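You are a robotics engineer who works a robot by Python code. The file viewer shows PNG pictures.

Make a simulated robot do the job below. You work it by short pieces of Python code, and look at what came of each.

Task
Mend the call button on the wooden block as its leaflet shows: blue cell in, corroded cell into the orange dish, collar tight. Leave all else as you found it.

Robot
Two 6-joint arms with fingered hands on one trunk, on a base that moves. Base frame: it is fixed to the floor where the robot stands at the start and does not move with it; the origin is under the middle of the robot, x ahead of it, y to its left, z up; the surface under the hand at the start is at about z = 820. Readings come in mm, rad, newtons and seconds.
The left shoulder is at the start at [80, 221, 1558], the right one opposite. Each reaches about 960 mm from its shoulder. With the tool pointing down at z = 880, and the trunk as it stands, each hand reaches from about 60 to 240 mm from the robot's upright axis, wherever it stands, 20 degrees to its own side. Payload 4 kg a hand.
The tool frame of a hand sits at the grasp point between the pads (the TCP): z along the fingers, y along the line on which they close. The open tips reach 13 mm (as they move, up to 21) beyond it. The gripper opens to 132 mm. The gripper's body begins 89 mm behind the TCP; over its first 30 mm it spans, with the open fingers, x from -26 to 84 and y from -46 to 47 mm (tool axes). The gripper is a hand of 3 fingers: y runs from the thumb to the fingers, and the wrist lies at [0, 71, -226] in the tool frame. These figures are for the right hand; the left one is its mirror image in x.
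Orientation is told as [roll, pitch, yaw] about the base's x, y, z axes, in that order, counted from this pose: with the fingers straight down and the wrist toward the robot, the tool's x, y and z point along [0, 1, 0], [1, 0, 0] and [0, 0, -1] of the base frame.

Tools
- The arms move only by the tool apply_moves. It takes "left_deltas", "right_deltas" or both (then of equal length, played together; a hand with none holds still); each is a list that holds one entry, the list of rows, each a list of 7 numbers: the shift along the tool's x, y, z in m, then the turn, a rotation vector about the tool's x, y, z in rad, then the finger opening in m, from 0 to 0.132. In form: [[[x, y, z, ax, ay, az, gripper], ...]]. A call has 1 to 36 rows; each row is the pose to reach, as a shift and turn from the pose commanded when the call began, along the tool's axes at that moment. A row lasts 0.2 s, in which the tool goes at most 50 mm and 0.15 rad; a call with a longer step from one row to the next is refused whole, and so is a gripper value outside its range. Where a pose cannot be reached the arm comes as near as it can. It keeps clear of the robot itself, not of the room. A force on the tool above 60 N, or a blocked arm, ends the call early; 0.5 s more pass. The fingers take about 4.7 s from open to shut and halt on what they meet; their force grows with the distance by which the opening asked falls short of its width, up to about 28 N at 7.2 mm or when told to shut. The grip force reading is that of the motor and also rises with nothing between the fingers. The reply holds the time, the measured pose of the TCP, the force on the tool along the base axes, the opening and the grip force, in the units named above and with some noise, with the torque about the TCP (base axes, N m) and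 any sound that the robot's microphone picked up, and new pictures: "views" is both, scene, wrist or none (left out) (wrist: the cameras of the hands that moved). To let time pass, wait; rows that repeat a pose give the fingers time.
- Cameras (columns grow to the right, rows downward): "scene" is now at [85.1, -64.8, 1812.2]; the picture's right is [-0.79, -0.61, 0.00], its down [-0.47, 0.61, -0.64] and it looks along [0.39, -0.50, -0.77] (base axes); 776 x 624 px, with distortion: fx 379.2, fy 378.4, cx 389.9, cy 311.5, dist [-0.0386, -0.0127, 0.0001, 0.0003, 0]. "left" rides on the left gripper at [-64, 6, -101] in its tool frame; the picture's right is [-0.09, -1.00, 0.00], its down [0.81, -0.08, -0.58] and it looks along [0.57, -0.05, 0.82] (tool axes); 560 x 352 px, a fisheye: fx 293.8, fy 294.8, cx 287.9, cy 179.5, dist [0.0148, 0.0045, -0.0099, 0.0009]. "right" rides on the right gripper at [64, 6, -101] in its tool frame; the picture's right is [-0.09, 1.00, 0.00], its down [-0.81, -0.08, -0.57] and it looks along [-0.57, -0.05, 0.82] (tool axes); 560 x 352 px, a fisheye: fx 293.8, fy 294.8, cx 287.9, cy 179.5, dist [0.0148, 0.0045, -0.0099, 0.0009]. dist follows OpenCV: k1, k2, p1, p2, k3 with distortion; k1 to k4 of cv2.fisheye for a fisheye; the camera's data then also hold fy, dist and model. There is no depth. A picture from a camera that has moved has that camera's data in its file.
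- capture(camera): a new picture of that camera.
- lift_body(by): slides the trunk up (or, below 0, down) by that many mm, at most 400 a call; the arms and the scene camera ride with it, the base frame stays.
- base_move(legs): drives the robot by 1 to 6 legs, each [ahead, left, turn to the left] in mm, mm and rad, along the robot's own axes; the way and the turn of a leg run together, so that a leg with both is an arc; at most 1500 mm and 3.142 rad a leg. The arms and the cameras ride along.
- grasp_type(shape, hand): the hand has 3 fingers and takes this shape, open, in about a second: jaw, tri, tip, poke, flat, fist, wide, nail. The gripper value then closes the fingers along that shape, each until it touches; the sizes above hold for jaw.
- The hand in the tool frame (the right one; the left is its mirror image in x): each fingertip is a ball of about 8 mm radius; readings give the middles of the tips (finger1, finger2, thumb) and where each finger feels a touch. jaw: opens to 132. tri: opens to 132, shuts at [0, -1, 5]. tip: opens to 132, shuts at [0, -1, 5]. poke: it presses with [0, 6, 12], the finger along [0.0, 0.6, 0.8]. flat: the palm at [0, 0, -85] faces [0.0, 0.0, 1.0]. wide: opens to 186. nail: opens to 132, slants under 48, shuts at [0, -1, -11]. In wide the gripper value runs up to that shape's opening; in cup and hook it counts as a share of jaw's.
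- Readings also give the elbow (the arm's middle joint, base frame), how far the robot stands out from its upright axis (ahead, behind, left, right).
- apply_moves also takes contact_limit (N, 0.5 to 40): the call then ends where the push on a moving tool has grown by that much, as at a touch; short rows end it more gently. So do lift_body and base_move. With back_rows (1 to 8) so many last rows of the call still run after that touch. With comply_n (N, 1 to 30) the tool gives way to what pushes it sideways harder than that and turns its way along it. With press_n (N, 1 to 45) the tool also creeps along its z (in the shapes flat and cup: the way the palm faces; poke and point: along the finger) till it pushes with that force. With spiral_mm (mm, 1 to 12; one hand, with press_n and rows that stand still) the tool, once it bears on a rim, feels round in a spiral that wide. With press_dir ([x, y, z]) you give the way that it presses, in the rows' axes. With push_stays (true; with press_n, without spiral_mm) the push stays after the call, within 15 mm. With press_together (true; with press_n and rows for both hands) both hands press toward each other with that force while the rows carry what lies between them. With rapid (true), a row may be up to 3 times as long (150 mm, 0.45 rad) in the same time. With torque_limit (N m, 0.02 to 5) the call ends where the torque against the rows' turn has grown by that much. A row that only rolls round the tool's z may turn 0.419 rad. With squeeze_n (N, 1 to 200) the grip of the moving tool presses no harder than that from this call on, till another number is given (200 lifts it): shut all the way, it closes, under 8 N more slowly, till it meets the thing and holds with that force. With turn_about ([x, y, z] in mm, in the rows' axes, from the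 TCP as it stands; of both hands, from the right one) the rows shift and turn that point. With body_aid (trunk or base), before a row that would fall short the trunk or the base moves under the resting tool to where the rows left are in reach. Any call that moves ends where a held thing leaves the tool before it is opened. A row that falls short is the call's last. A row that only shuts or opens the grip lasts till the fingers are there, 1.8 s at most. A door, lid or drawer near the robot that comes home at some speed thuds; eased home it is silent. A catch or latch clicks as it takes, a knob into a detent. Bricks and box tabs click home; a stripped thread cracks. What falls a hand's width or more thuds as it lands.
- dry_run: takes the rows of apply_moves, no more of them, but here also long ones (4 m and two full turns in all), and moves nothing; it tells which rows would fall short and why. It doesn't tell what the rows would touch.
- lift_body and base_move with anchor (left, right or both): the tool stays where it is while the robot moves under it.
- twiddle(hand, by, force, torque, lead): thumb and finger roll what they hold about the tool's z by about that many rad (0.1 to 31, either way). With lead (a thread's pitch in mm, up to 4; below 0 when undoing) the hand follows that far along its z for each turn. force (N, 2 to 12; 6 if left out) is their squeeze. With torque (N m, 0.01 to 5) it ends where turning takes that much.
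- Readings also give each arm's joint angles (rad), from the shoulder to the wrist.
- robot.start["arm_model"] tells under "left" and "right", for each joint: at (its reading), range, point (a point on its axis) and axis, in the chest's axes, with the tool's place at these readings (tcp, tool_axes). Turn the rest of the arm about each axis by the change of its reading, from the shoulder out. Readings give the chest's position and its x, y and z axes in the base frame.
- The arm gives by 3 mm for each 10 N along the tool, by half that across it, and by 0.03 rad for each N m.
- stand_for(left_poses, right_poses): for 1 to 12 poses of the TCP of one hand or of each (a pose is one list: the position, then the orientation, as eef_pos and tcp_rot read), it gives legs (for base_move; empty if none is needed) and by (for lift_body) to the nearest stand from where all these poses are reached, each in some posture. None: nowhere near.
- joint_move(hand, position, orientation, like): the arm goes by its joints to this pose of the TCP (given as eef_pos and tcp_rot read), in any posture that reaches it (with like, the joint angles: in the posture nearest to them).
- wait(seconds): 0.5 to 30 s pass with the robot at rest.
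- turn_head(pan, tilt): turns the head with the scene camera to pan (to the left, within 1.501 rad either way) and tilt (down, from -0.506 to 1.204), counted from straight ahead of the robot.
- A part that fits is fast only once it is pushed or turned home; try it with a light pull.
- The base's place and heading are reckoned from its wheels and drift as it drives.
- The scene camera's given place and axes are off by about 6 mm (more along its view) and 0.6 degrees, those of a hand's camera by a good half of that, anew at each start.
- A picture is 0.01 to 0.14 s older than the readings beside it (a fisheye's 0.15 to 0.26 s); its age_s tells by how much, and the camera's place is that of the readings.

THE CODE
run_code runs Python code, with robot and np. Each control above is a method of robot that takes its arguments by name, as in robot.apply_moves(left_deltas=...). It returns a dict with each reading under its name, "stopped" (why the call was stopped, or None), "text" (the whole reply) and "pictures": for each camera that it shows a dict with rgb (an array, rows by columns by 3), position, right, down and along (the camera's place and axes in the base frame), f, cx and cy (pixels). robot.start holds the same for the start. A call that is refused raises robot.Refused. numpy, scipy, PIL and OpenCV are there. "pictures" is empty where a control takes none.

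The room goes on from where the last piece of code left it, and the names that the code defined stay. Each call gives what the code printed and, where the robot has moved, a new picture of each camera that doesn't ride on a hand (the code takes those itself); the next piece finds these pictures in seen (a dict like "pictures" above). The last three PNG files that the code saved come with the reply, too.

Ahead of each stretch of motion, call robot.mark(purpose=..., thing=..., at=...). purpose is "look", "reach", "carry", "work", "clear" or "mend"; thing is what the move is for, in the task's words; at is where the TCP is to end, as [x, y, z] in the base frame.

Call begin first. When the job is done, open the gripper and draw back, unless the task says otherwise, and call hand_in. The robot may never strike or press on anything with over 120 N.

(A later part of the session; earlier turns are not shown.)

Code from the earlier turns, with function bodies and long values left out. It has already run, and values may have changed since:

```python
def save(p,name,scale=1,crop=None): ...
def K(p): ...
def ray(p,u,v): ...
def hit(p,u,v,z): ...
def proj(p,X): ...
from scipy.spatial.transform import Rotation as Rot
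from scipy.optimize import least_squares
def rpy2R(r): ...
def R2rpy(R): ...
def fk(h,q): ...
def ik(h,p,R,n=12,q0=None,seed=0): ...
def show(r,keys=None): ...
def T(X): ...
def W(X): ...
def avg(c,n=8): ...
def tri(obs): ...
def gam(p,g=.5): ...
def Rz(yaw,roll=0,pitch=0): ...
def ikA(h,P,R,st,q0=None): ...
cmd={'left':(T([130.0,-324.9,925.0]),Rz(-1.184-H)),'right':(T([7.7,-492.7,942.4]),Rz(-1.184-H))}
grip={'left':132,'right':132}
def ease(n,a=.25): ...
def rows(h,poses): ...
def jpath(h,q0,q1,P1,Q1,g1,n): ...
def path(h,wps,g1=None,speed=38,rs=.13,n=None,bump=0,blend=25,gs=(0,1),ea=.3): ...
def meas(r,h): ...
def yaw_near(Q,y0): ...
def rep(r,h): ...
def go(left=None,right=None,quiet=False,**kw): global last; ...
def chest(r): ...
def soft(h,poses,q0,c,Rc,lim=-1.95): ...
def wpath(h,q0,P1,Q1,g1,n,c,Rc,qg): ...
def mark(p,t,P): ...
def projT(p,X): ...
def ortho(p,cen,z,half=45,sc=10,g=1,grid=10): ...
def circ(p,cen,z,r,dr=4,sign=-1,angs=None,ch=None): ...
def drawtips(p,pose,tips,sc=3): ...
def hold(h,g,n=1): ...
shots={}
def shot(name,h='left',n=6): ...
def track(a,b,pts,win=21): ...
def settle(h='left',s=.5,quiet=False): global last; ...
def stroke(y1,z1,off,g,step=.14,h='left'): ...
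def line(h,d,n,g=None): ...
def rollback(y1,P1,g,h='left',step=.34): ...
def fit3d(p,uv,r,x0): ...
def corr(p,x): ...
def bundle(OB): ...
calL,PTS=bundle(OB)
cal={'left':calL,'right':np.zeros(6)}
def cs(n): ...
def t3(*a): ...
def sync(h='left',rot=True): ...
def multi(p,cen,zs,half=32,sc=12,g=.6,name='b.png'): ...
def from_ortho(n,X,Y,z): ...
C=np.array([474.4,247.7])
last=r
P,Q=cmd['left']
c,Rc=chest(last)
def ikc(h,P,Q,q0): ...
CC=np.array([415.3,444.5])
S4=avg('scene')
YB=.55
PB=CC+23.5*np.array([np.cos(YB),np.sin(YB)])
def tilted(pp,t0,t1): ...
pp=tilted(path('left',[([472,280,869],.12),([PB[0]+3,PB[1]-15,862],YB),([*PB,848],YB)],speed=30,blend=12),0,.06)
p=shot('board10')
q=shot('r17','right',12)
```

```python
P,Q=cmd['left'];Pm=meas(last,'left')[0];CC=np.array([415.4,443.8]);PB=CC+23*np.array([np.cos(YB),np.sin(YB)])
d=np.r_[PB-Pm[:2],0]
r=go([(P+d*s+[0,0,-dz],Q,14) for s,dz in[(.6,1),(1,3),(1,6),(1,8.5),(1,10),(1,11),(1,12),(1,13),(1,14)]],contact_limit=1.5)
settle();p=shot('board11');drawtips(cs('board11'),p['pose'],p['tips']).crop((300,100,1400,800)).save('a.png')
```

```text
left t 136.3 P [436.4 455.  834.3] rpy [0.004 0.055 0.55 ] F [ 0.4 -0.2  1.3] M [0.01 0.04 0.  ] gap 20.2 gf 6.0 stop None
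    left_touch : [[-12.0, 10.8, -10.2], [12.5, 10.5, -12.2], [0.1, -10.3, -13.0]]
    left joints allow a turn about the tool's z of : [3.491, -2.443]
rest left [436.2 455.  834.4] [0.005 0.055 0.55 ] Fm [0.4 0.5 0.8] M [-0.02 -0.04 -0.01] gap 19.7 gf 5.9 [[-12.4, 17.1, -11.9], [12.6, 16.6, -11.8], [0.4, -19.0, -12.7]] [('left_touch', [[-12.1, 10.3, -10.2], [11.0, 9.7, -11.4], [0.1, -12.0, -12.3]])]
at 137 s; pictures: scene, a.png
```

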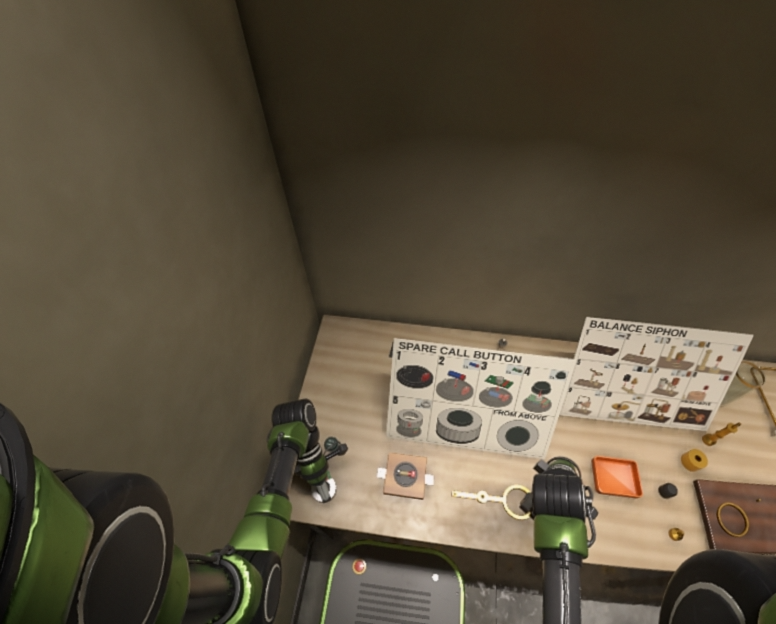

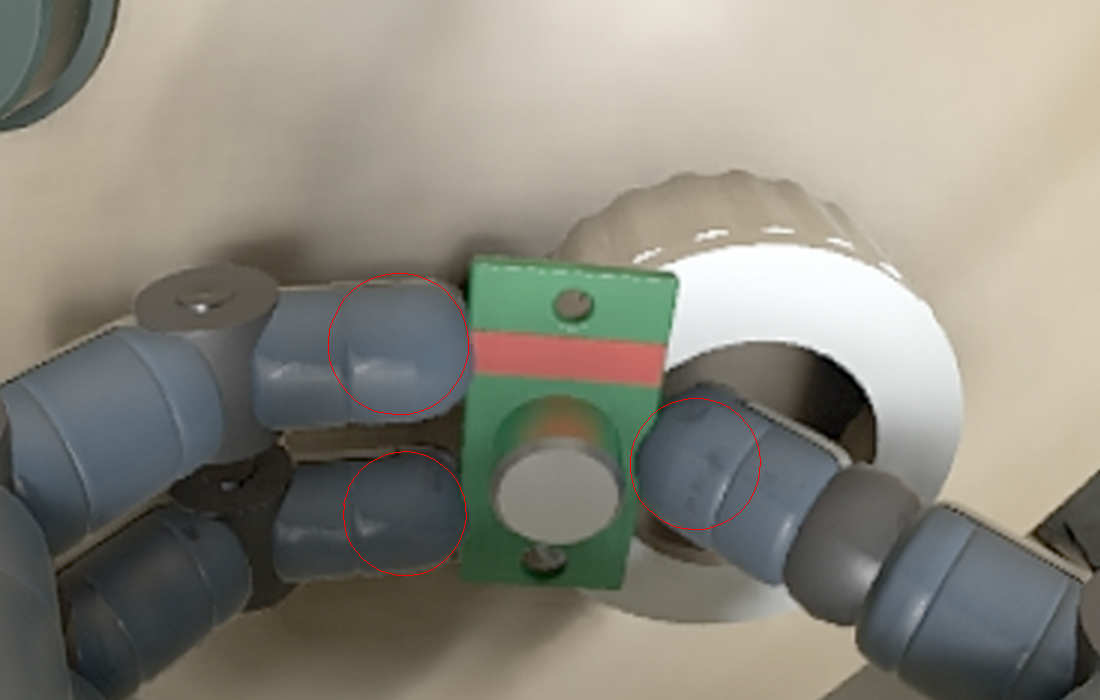

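```python
board_down=meas(last,'left')
mark('clear','green board',cmd['left'][0]+[0,0,24])
P,Q=cmd['left']
r=go([(P,Q,29),(P,Q,29)]+[(P+[0,0,dz],Q,29) for dz in(3,8,15,24)])
if r['stopped']:
    grip['left']=29; r=go(line('left',[0,0,P[2]+24-cmd['left'][0][2]],3))
p=shot('board12');drawtips(cs('board12'),p['pose'],p['tips']).crop((300,100,1400,800)).save('a.png')
mark('reach','corroded cell',[*C,880])
cmd['right']=(np.array([442.7,-39.9,962.7]),Rz(2.513,-.002,-.003))
pl=tilted(path('left',[(cmd['left'][0]+[25,-4,22],.85),([600,440,920],np.pi/2)],22,n=16),.06,0)
pr=path('right',[([C[0]-5,C[1]-40,925],3.08),([*C,880],np.pi)],22,n=16)
dr=robot.dry_run(left_deltas=rows('left',pl),right_deltas=rows('right',pr))['text'];print(dr)
if 'every row' in dr:
    r=go(pl,pr)
    settle('right');q=shot('cell0','right',10);drawtips(q,q['pose'],q['tips']).save('b.png')
    p=shot('l0');save(gam(p,.6),'c.png',3)
```

```text
left t 139.1 P [435.6 455.1 857.6] rpy [0.006 0.052 0.552] F [ 0.9  0.5 -0.3] M [-0.01 -0.03  0.02] gap 27.7 gf 0.0 stop None
    left joints allow a turn about the tool's z of : [0.0, -2.443]
every row is in reach
left fingertips at the last pose, as now bent (base frame): [[661.0, -393.0, 930.0], [651.0, -370.0, 931.0], [614.0, -398.0, 932.0]]
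right fingertips at the last pose, as now bent (base frame): [[390.0, -331.0, 891.0], [412.0, -322.0, 891.0], [417.0, -367.0, 892.0]]
left t 143.6 P [600.4 441.3 919.1] rpy [-0.002  0.     1.571] F [ 0.4  0.1 -0.4] M [ 0.01 -0.01 -0.04] gap 21.8 gf 0.1 stop None
    left joints allow a turn about the tool's z of : [0.873, -1.396]
    right joints allow a turn about the tool's z of : [1.92, -0.524]
right t 143.6 P [474.7 249.2 881.3] rpy [-0.002 -0.005  3.138] F [ 0.4  0.1 -0.2] M [ 0.03 -0.03 -0.02] gap 23.1 gf 0.0 stop None
    left joints allow a turn about the tool's z of : [0.873, -1.396]
    right joints allow a turn about the tool's z of : [1.92, -0.524]
rest right [474.6 249.1 881.3] [-0.002 -0.005  3.138] Fm [-0.   0.3 -0. ] M [-0.01  0.03 -0.01] gap 23.1 gf 0.0 [[12.2, 19.3, -10.8], [-11.6, 18.5, -11.2], [-0.4, -19.7, -12.0]] []
at 144 s; pictures: scene, a.png, b.png, c.png
```

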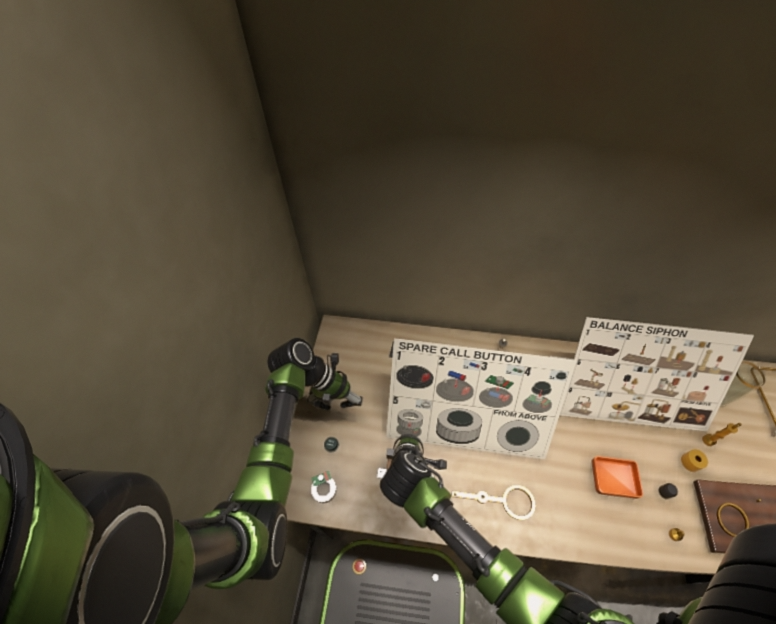

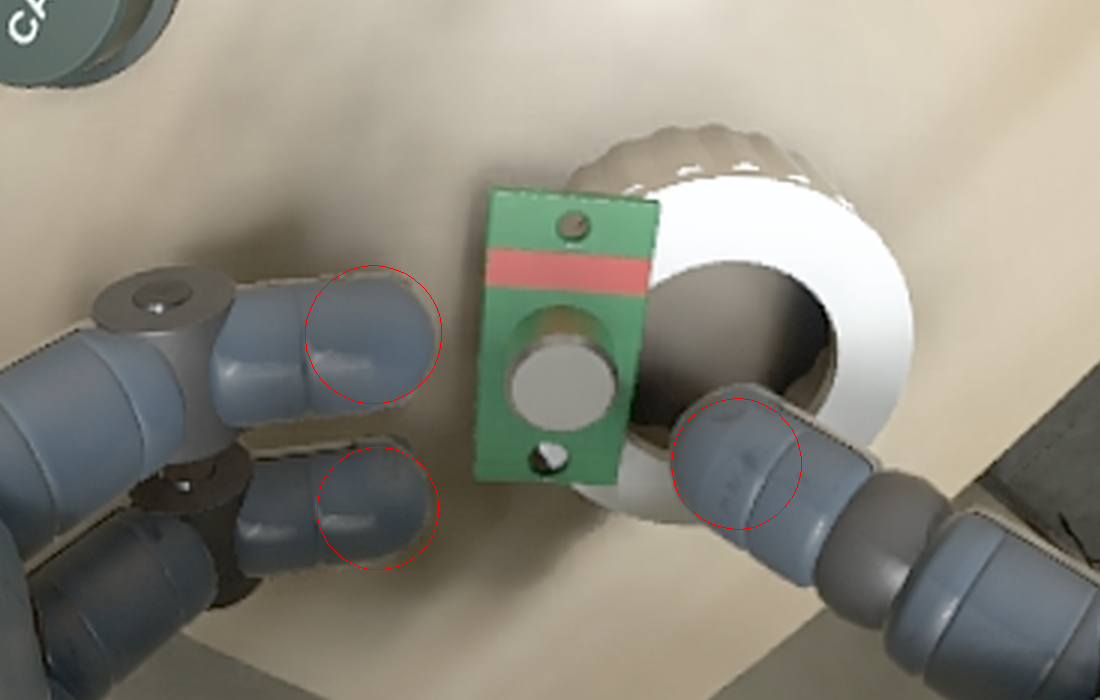

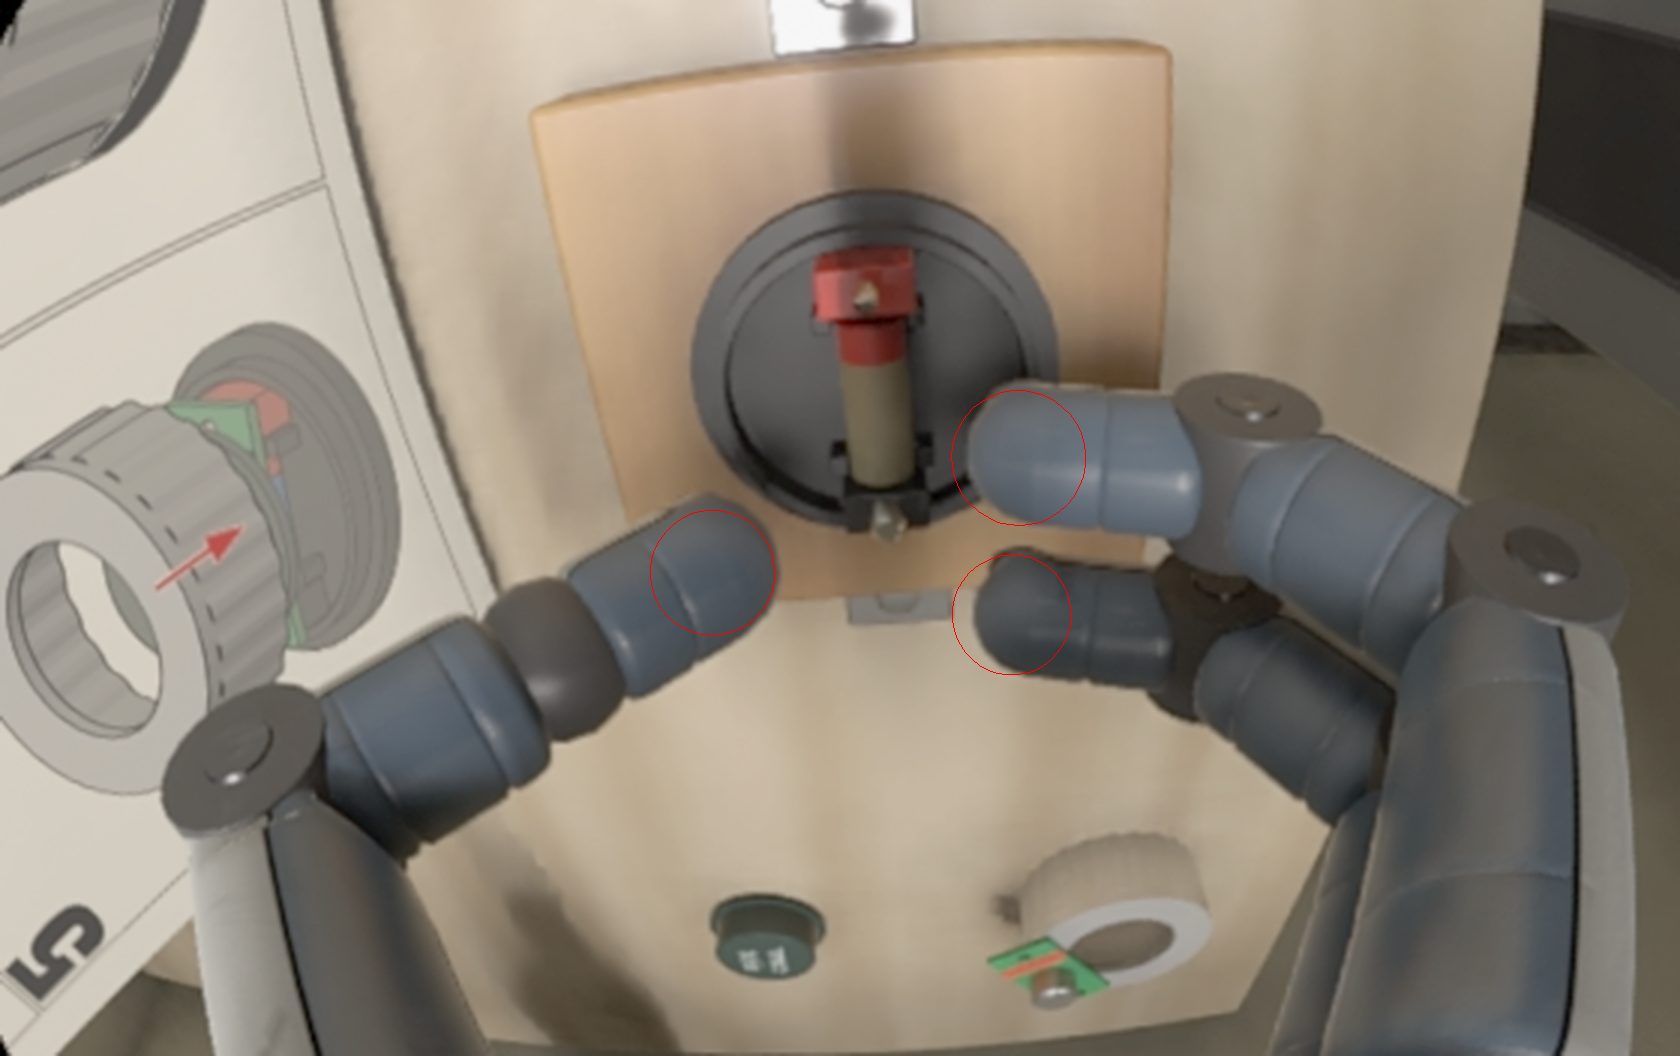

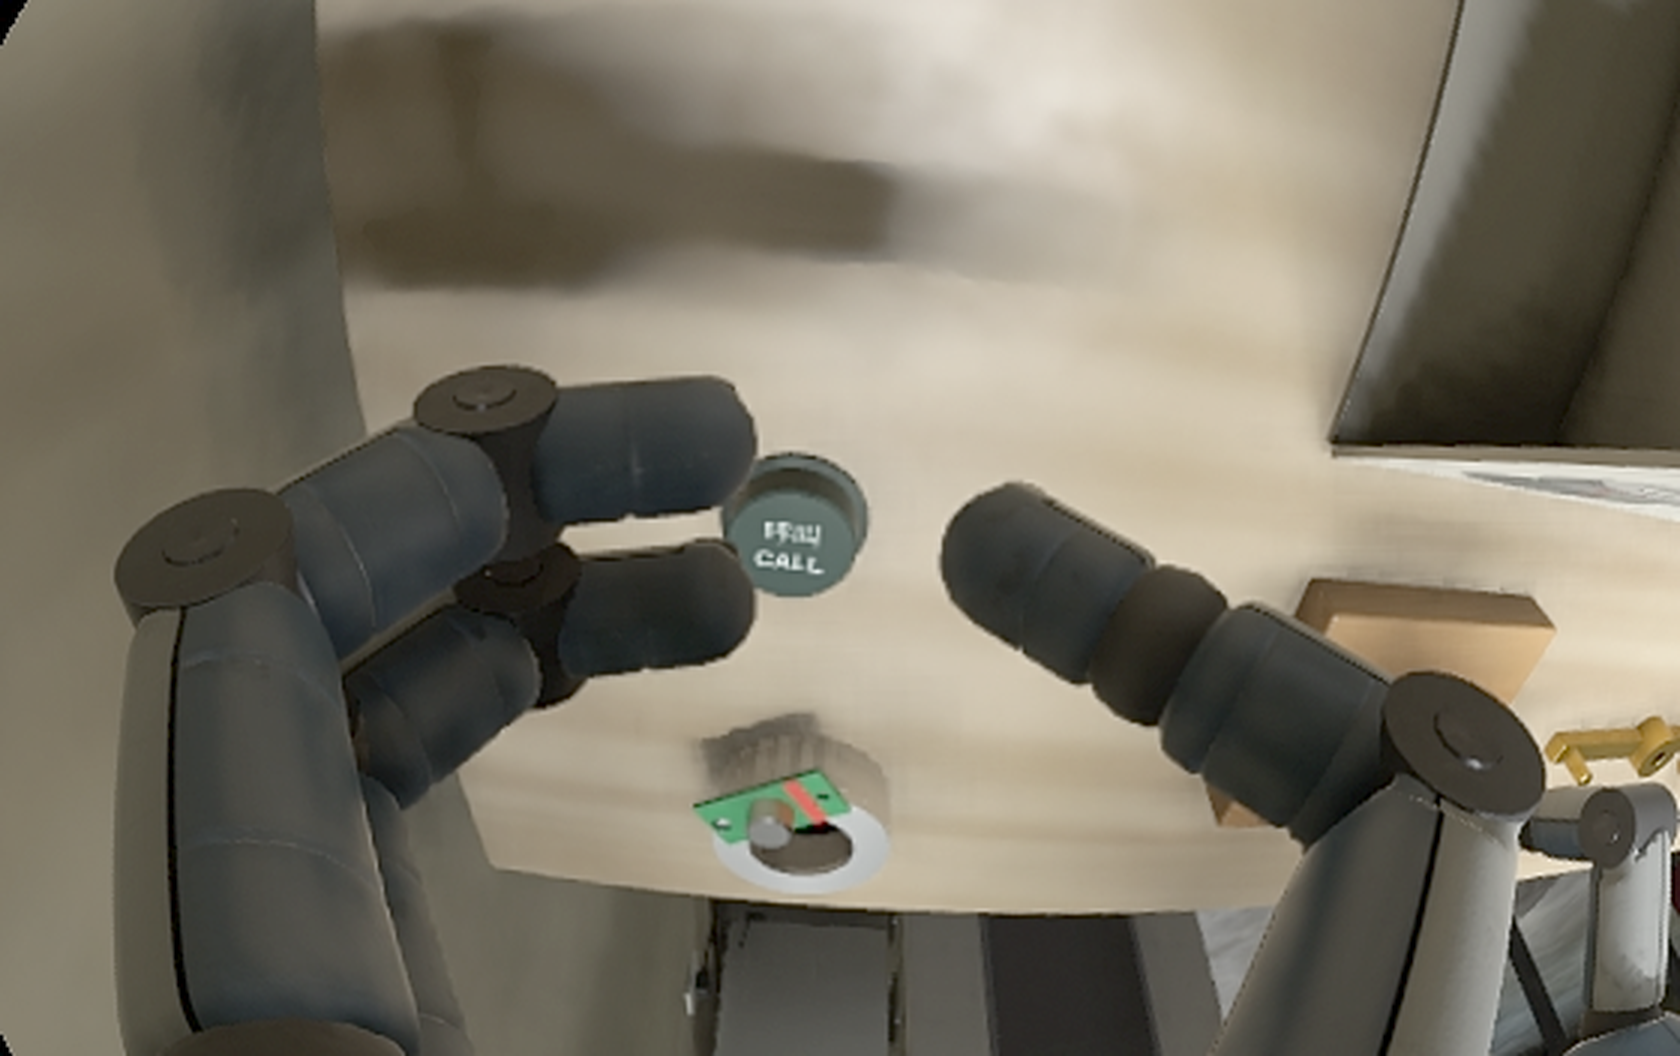

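```python
PT={k:v-[0,0,4.3] for k,v in PTS.items()}
def pnp(p,obs,sr=.004):
    X=np.array([PT[k] for k in obs]);uv=np.array(list(obs.values()))/3-.5
    s=least_squares(lambda x:np.r_[((projT(corr(p,x),X)-uv)/.6).ravel(),x[:3]/4,x[3:]/sr],np.zeros(6),x_scale='jac');print(s.x.round(4),s.fun.round(1));return s.x
cal['right']=pnp(shots['cell0'],dict(BR=(532,117),FR=(1169,54),FL=(1144,592),leaf=(326,184)))
p=cs('cell0');print(T(p['position'])-T(shots['cell0']['position']))
print(circ(p,C,845.5,29.3,dr=2,sign=1,angs=np.r_[np.linspace(-2.7,.5,40)])[:3])
multi(p,C,(846,851.5,855,858.5),half=27,sc=14,g=.45,name='a.png')
drawtips(p,p['pose'],p['tips']).crop((500,150,1300,750)).save('b.png')
save(gam(p,.5),'c.png',10,(250,70,335,190))
```

```text
[15.145 -6.271 -2.057 -0.133  0.004 -0.246] [ 11.1 -77.4  -2.2   0.3 -61.  -32.8  56.9 132.3   3.8  -1.6  -0.5 -33.3
   1.1 -61.6]
[-15.688  -4.835  -1.865]
(array([473.34, 248.26]), np.float64(30.28), 0.7)
at 144 s; pictures: a.png, b.png, c.png
```

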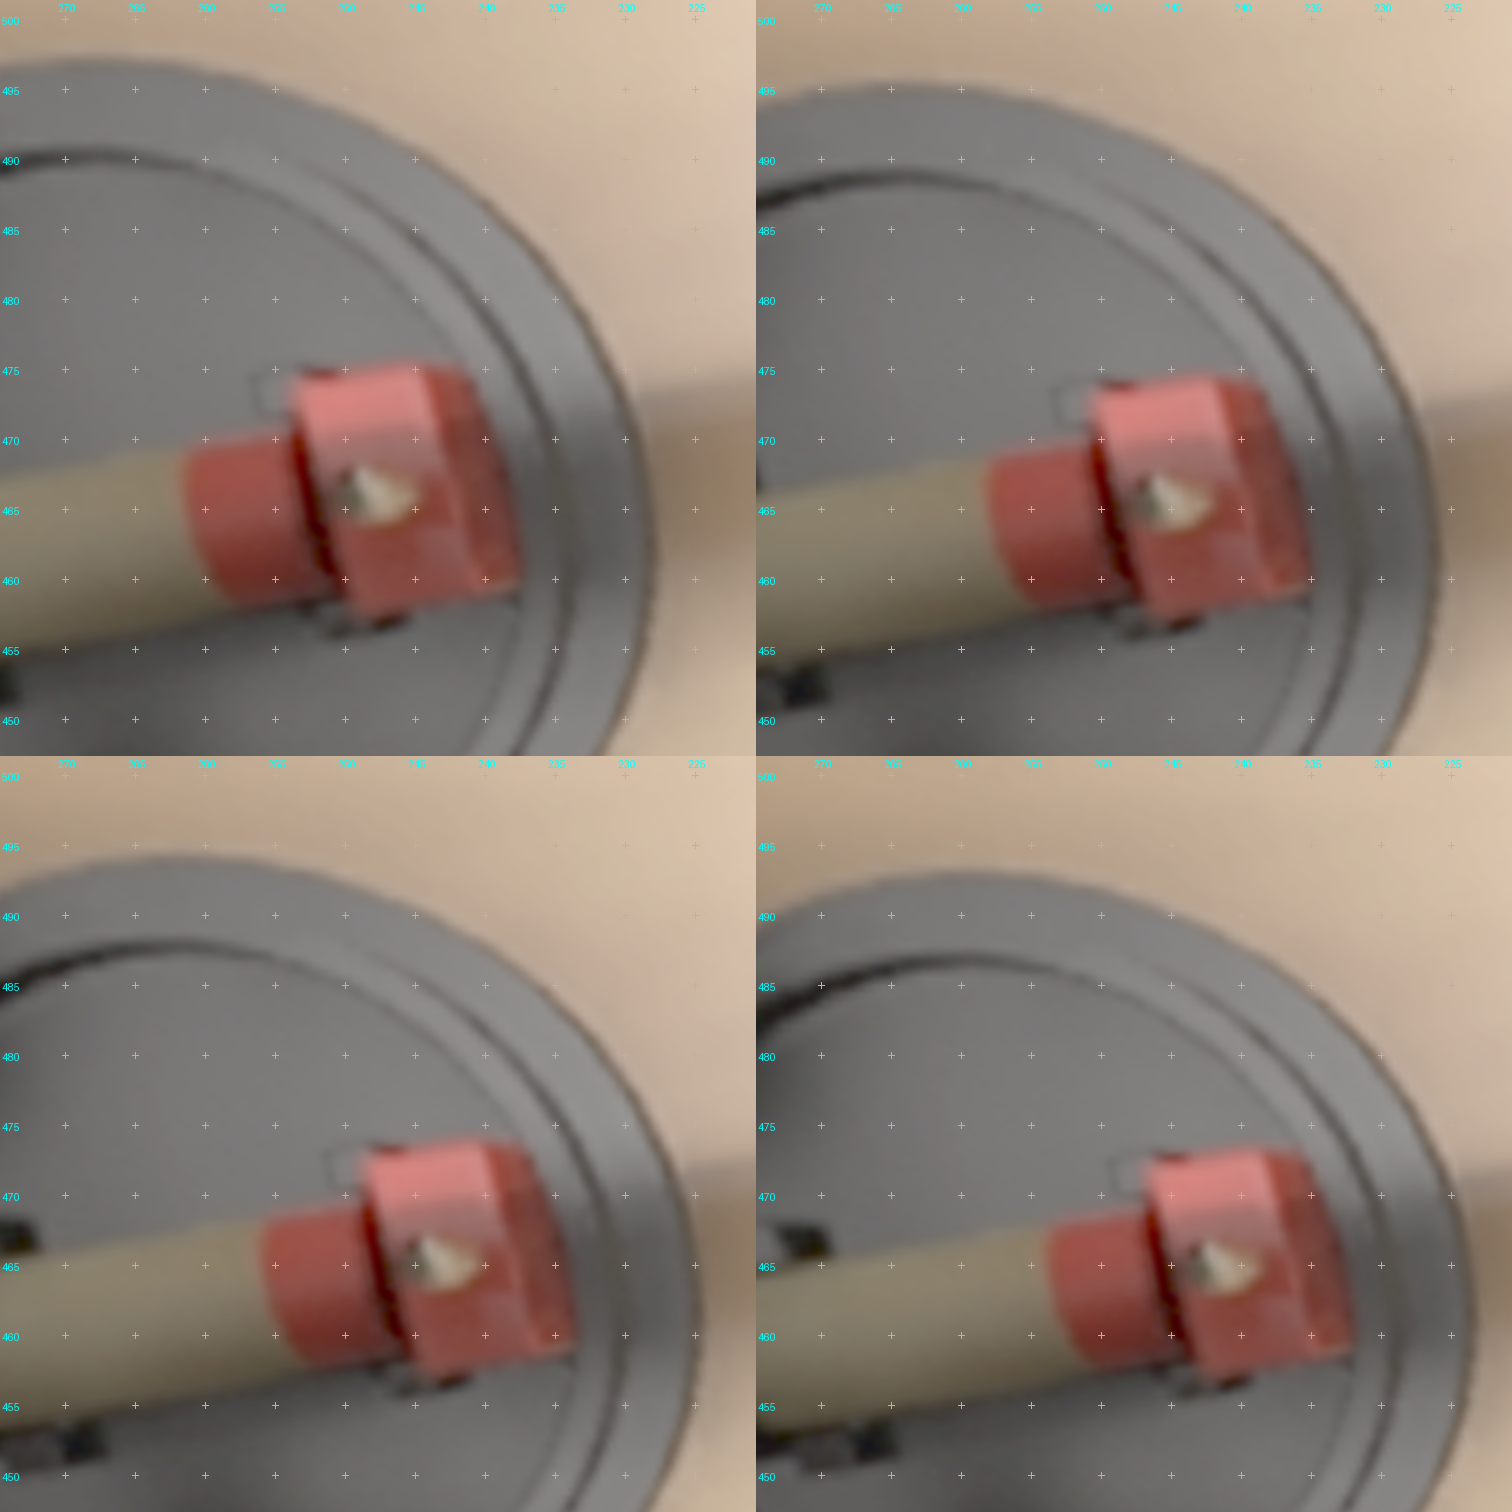

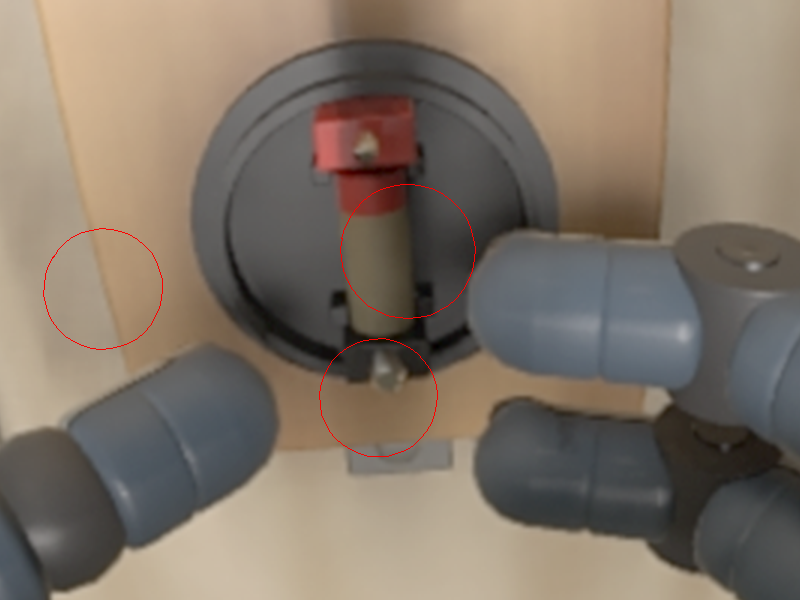

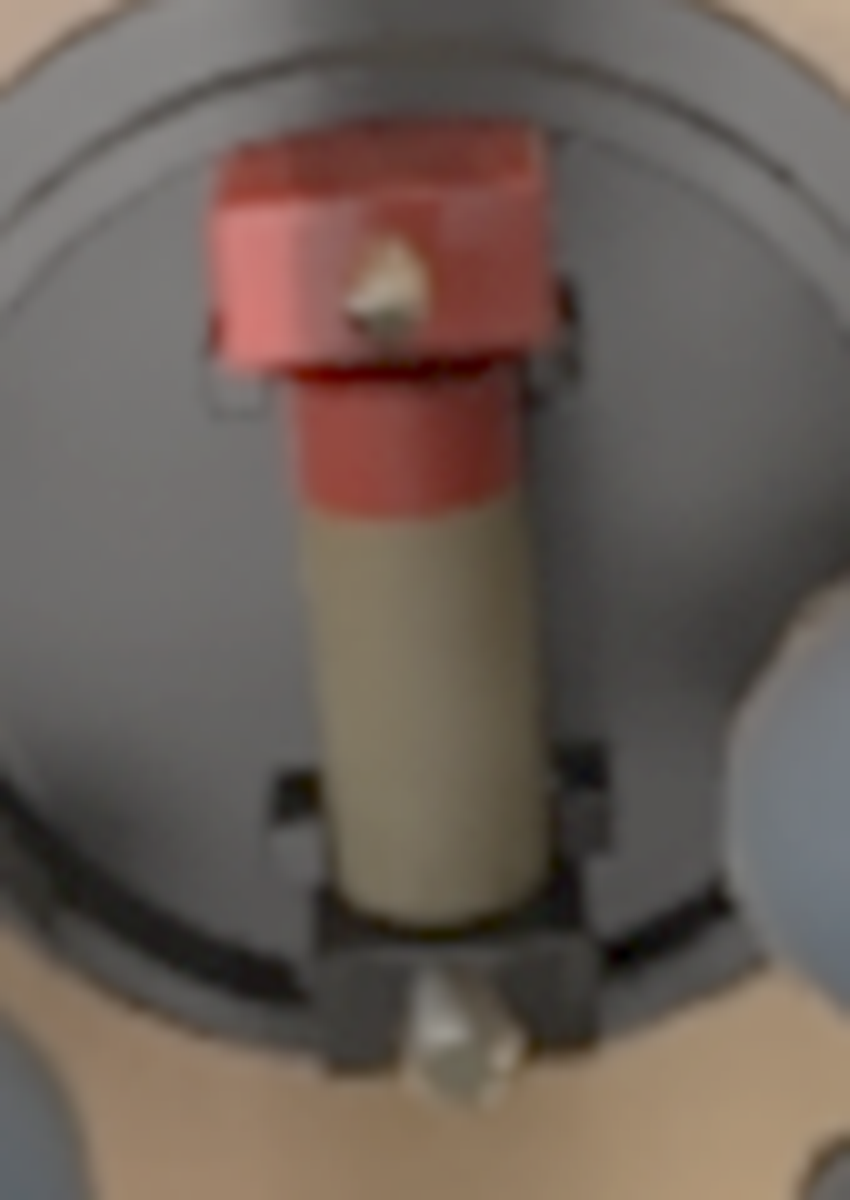

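```python
cal['right']=pnp(shots['cell0'],dict(BR=(532,117),FR=(1169,54),FL=(1144,592),LBf=(849,625),LBn=(950,619)))
p=cs('cell0');print(T(p['position'])-T(shots['cell0']['position']))
print(circ(p,C,845.5,29.3,dr=2,sign=1,angs=np.r_[np.linspace(-.4,.7,20),np.linspace(-3,-2.6,10)])[:3])
multi(p,C,(846,851.5,855,858.5),half=27,sc=14,g=.45,name='a.png')
drawtips(p,p['pose'],p['tips']).crop((500,150,1300,750)).save('b.png')
P,Q=p['pose'];o=Q.T@(T(p['position'])-P)
for u,v,x in[(1247,405,20),(1540,556,21)]:
    d=Q.T@T(ray(p,u/3-.5,v/3-.5));print(o+d*(x-o[0])/d[0])
```

```text
[-1.042 -0.505  7.707  0.001 -0.007 -0.003] [-1.8 -1.5  1.3  2.9 -2.  -5.7  1.1  2.6  0.8  1.7 -0.3 -0.1  1.9  0.2
 -1.7 -0.8]
[ 1.39   3.92  -6.591]
(array([474.83, 247.27]), np.float64(30.08), 0.08)
[ 20.     39.957 -15.825]
[ 21.     56.843 -46.004]
at 144 s; pictures: a.png, b.png
```

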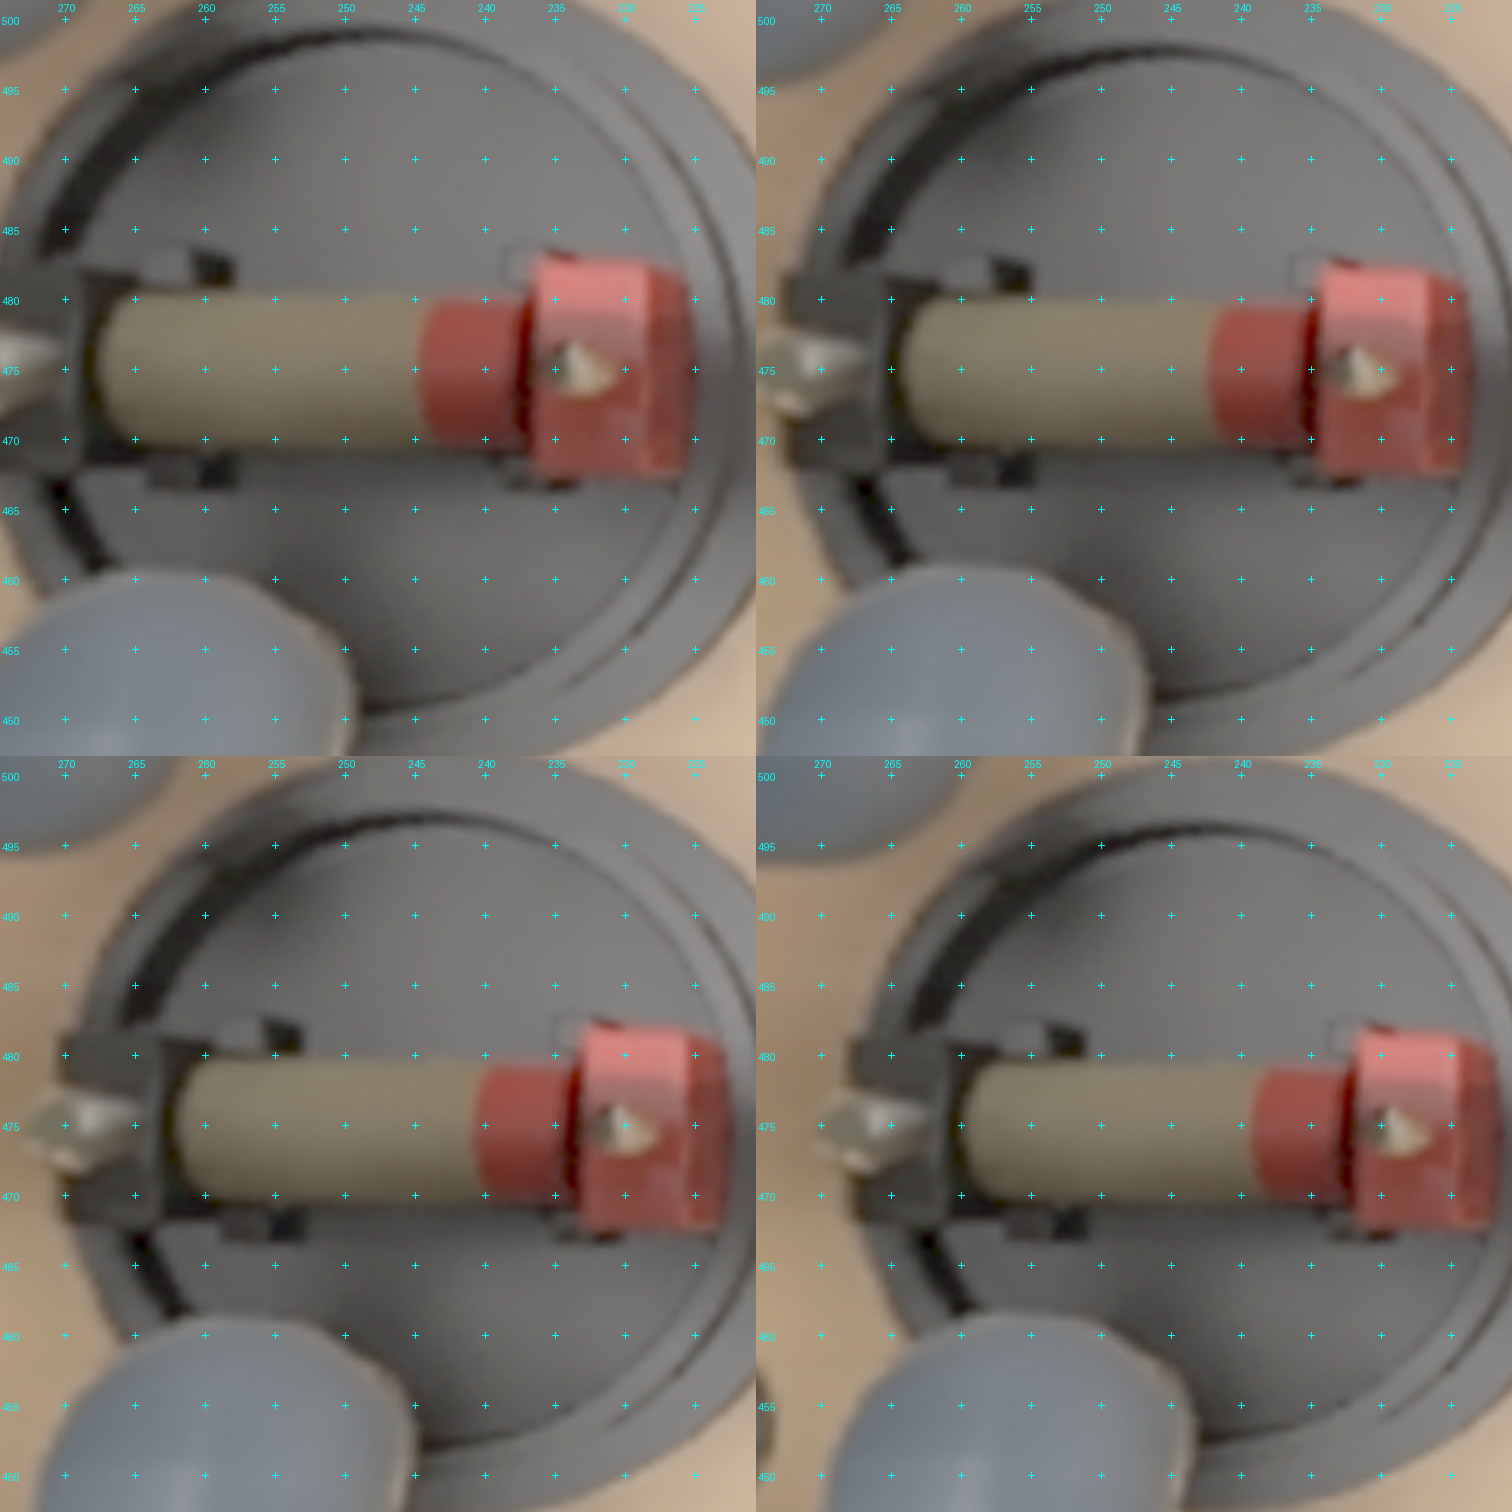

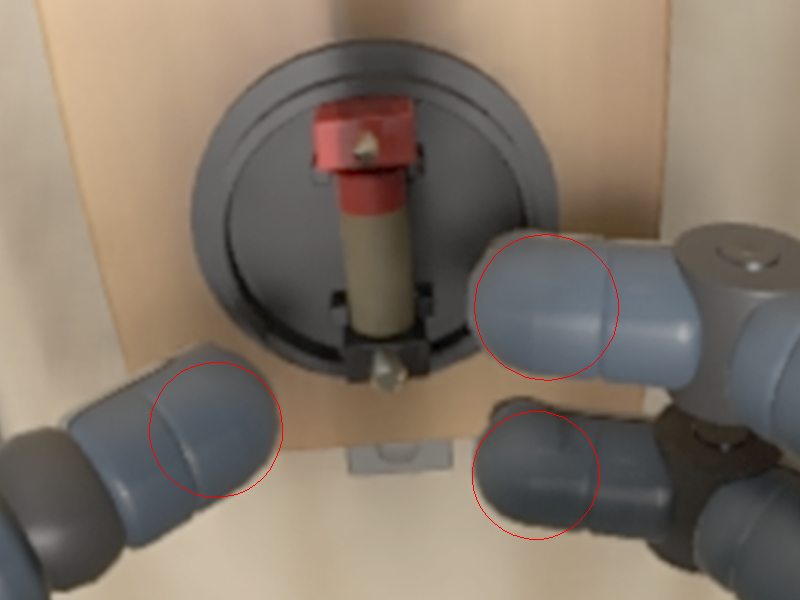

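```python
p=cs('l0');print(p['tips']);save(gam(p,.4),'a.png',9,(195,115,375,235))
save(gam(shots['board12'],.4),'b.png',9,(195,115,375,235))
save(gam(shots['r16'],.5),'c.png',18,(395,268,460,315))
P,Q=p['pose'];o=Q.T@(T(p['position'])-P)
for u,v,x in[(728,381,-17),(560,380,-17),(728,543,7),(1010,483,-5),(1152,560,-5),(485,397,-20)]:
    d=Q.T@T(ray(p,u/3-.5,v/3-.5));print(o+d*(x-o[0])/d[0])
```

```text
[[-11.5, 19.2, -10.3], [12.1, 18.4, -10.7], [-0.1, -19.3, -11.8]]
[-17.     15.493  -3.938]
[-17.     35.63   -6.389]
[ 7.    15.301 -3.454]
[ -5.    -20.918  -1.999]
[ -5.    -36.591 -16.824]
[-20.     40.657 -17.523]
at 144 s; pictures: a.png, b.png, c.png
```

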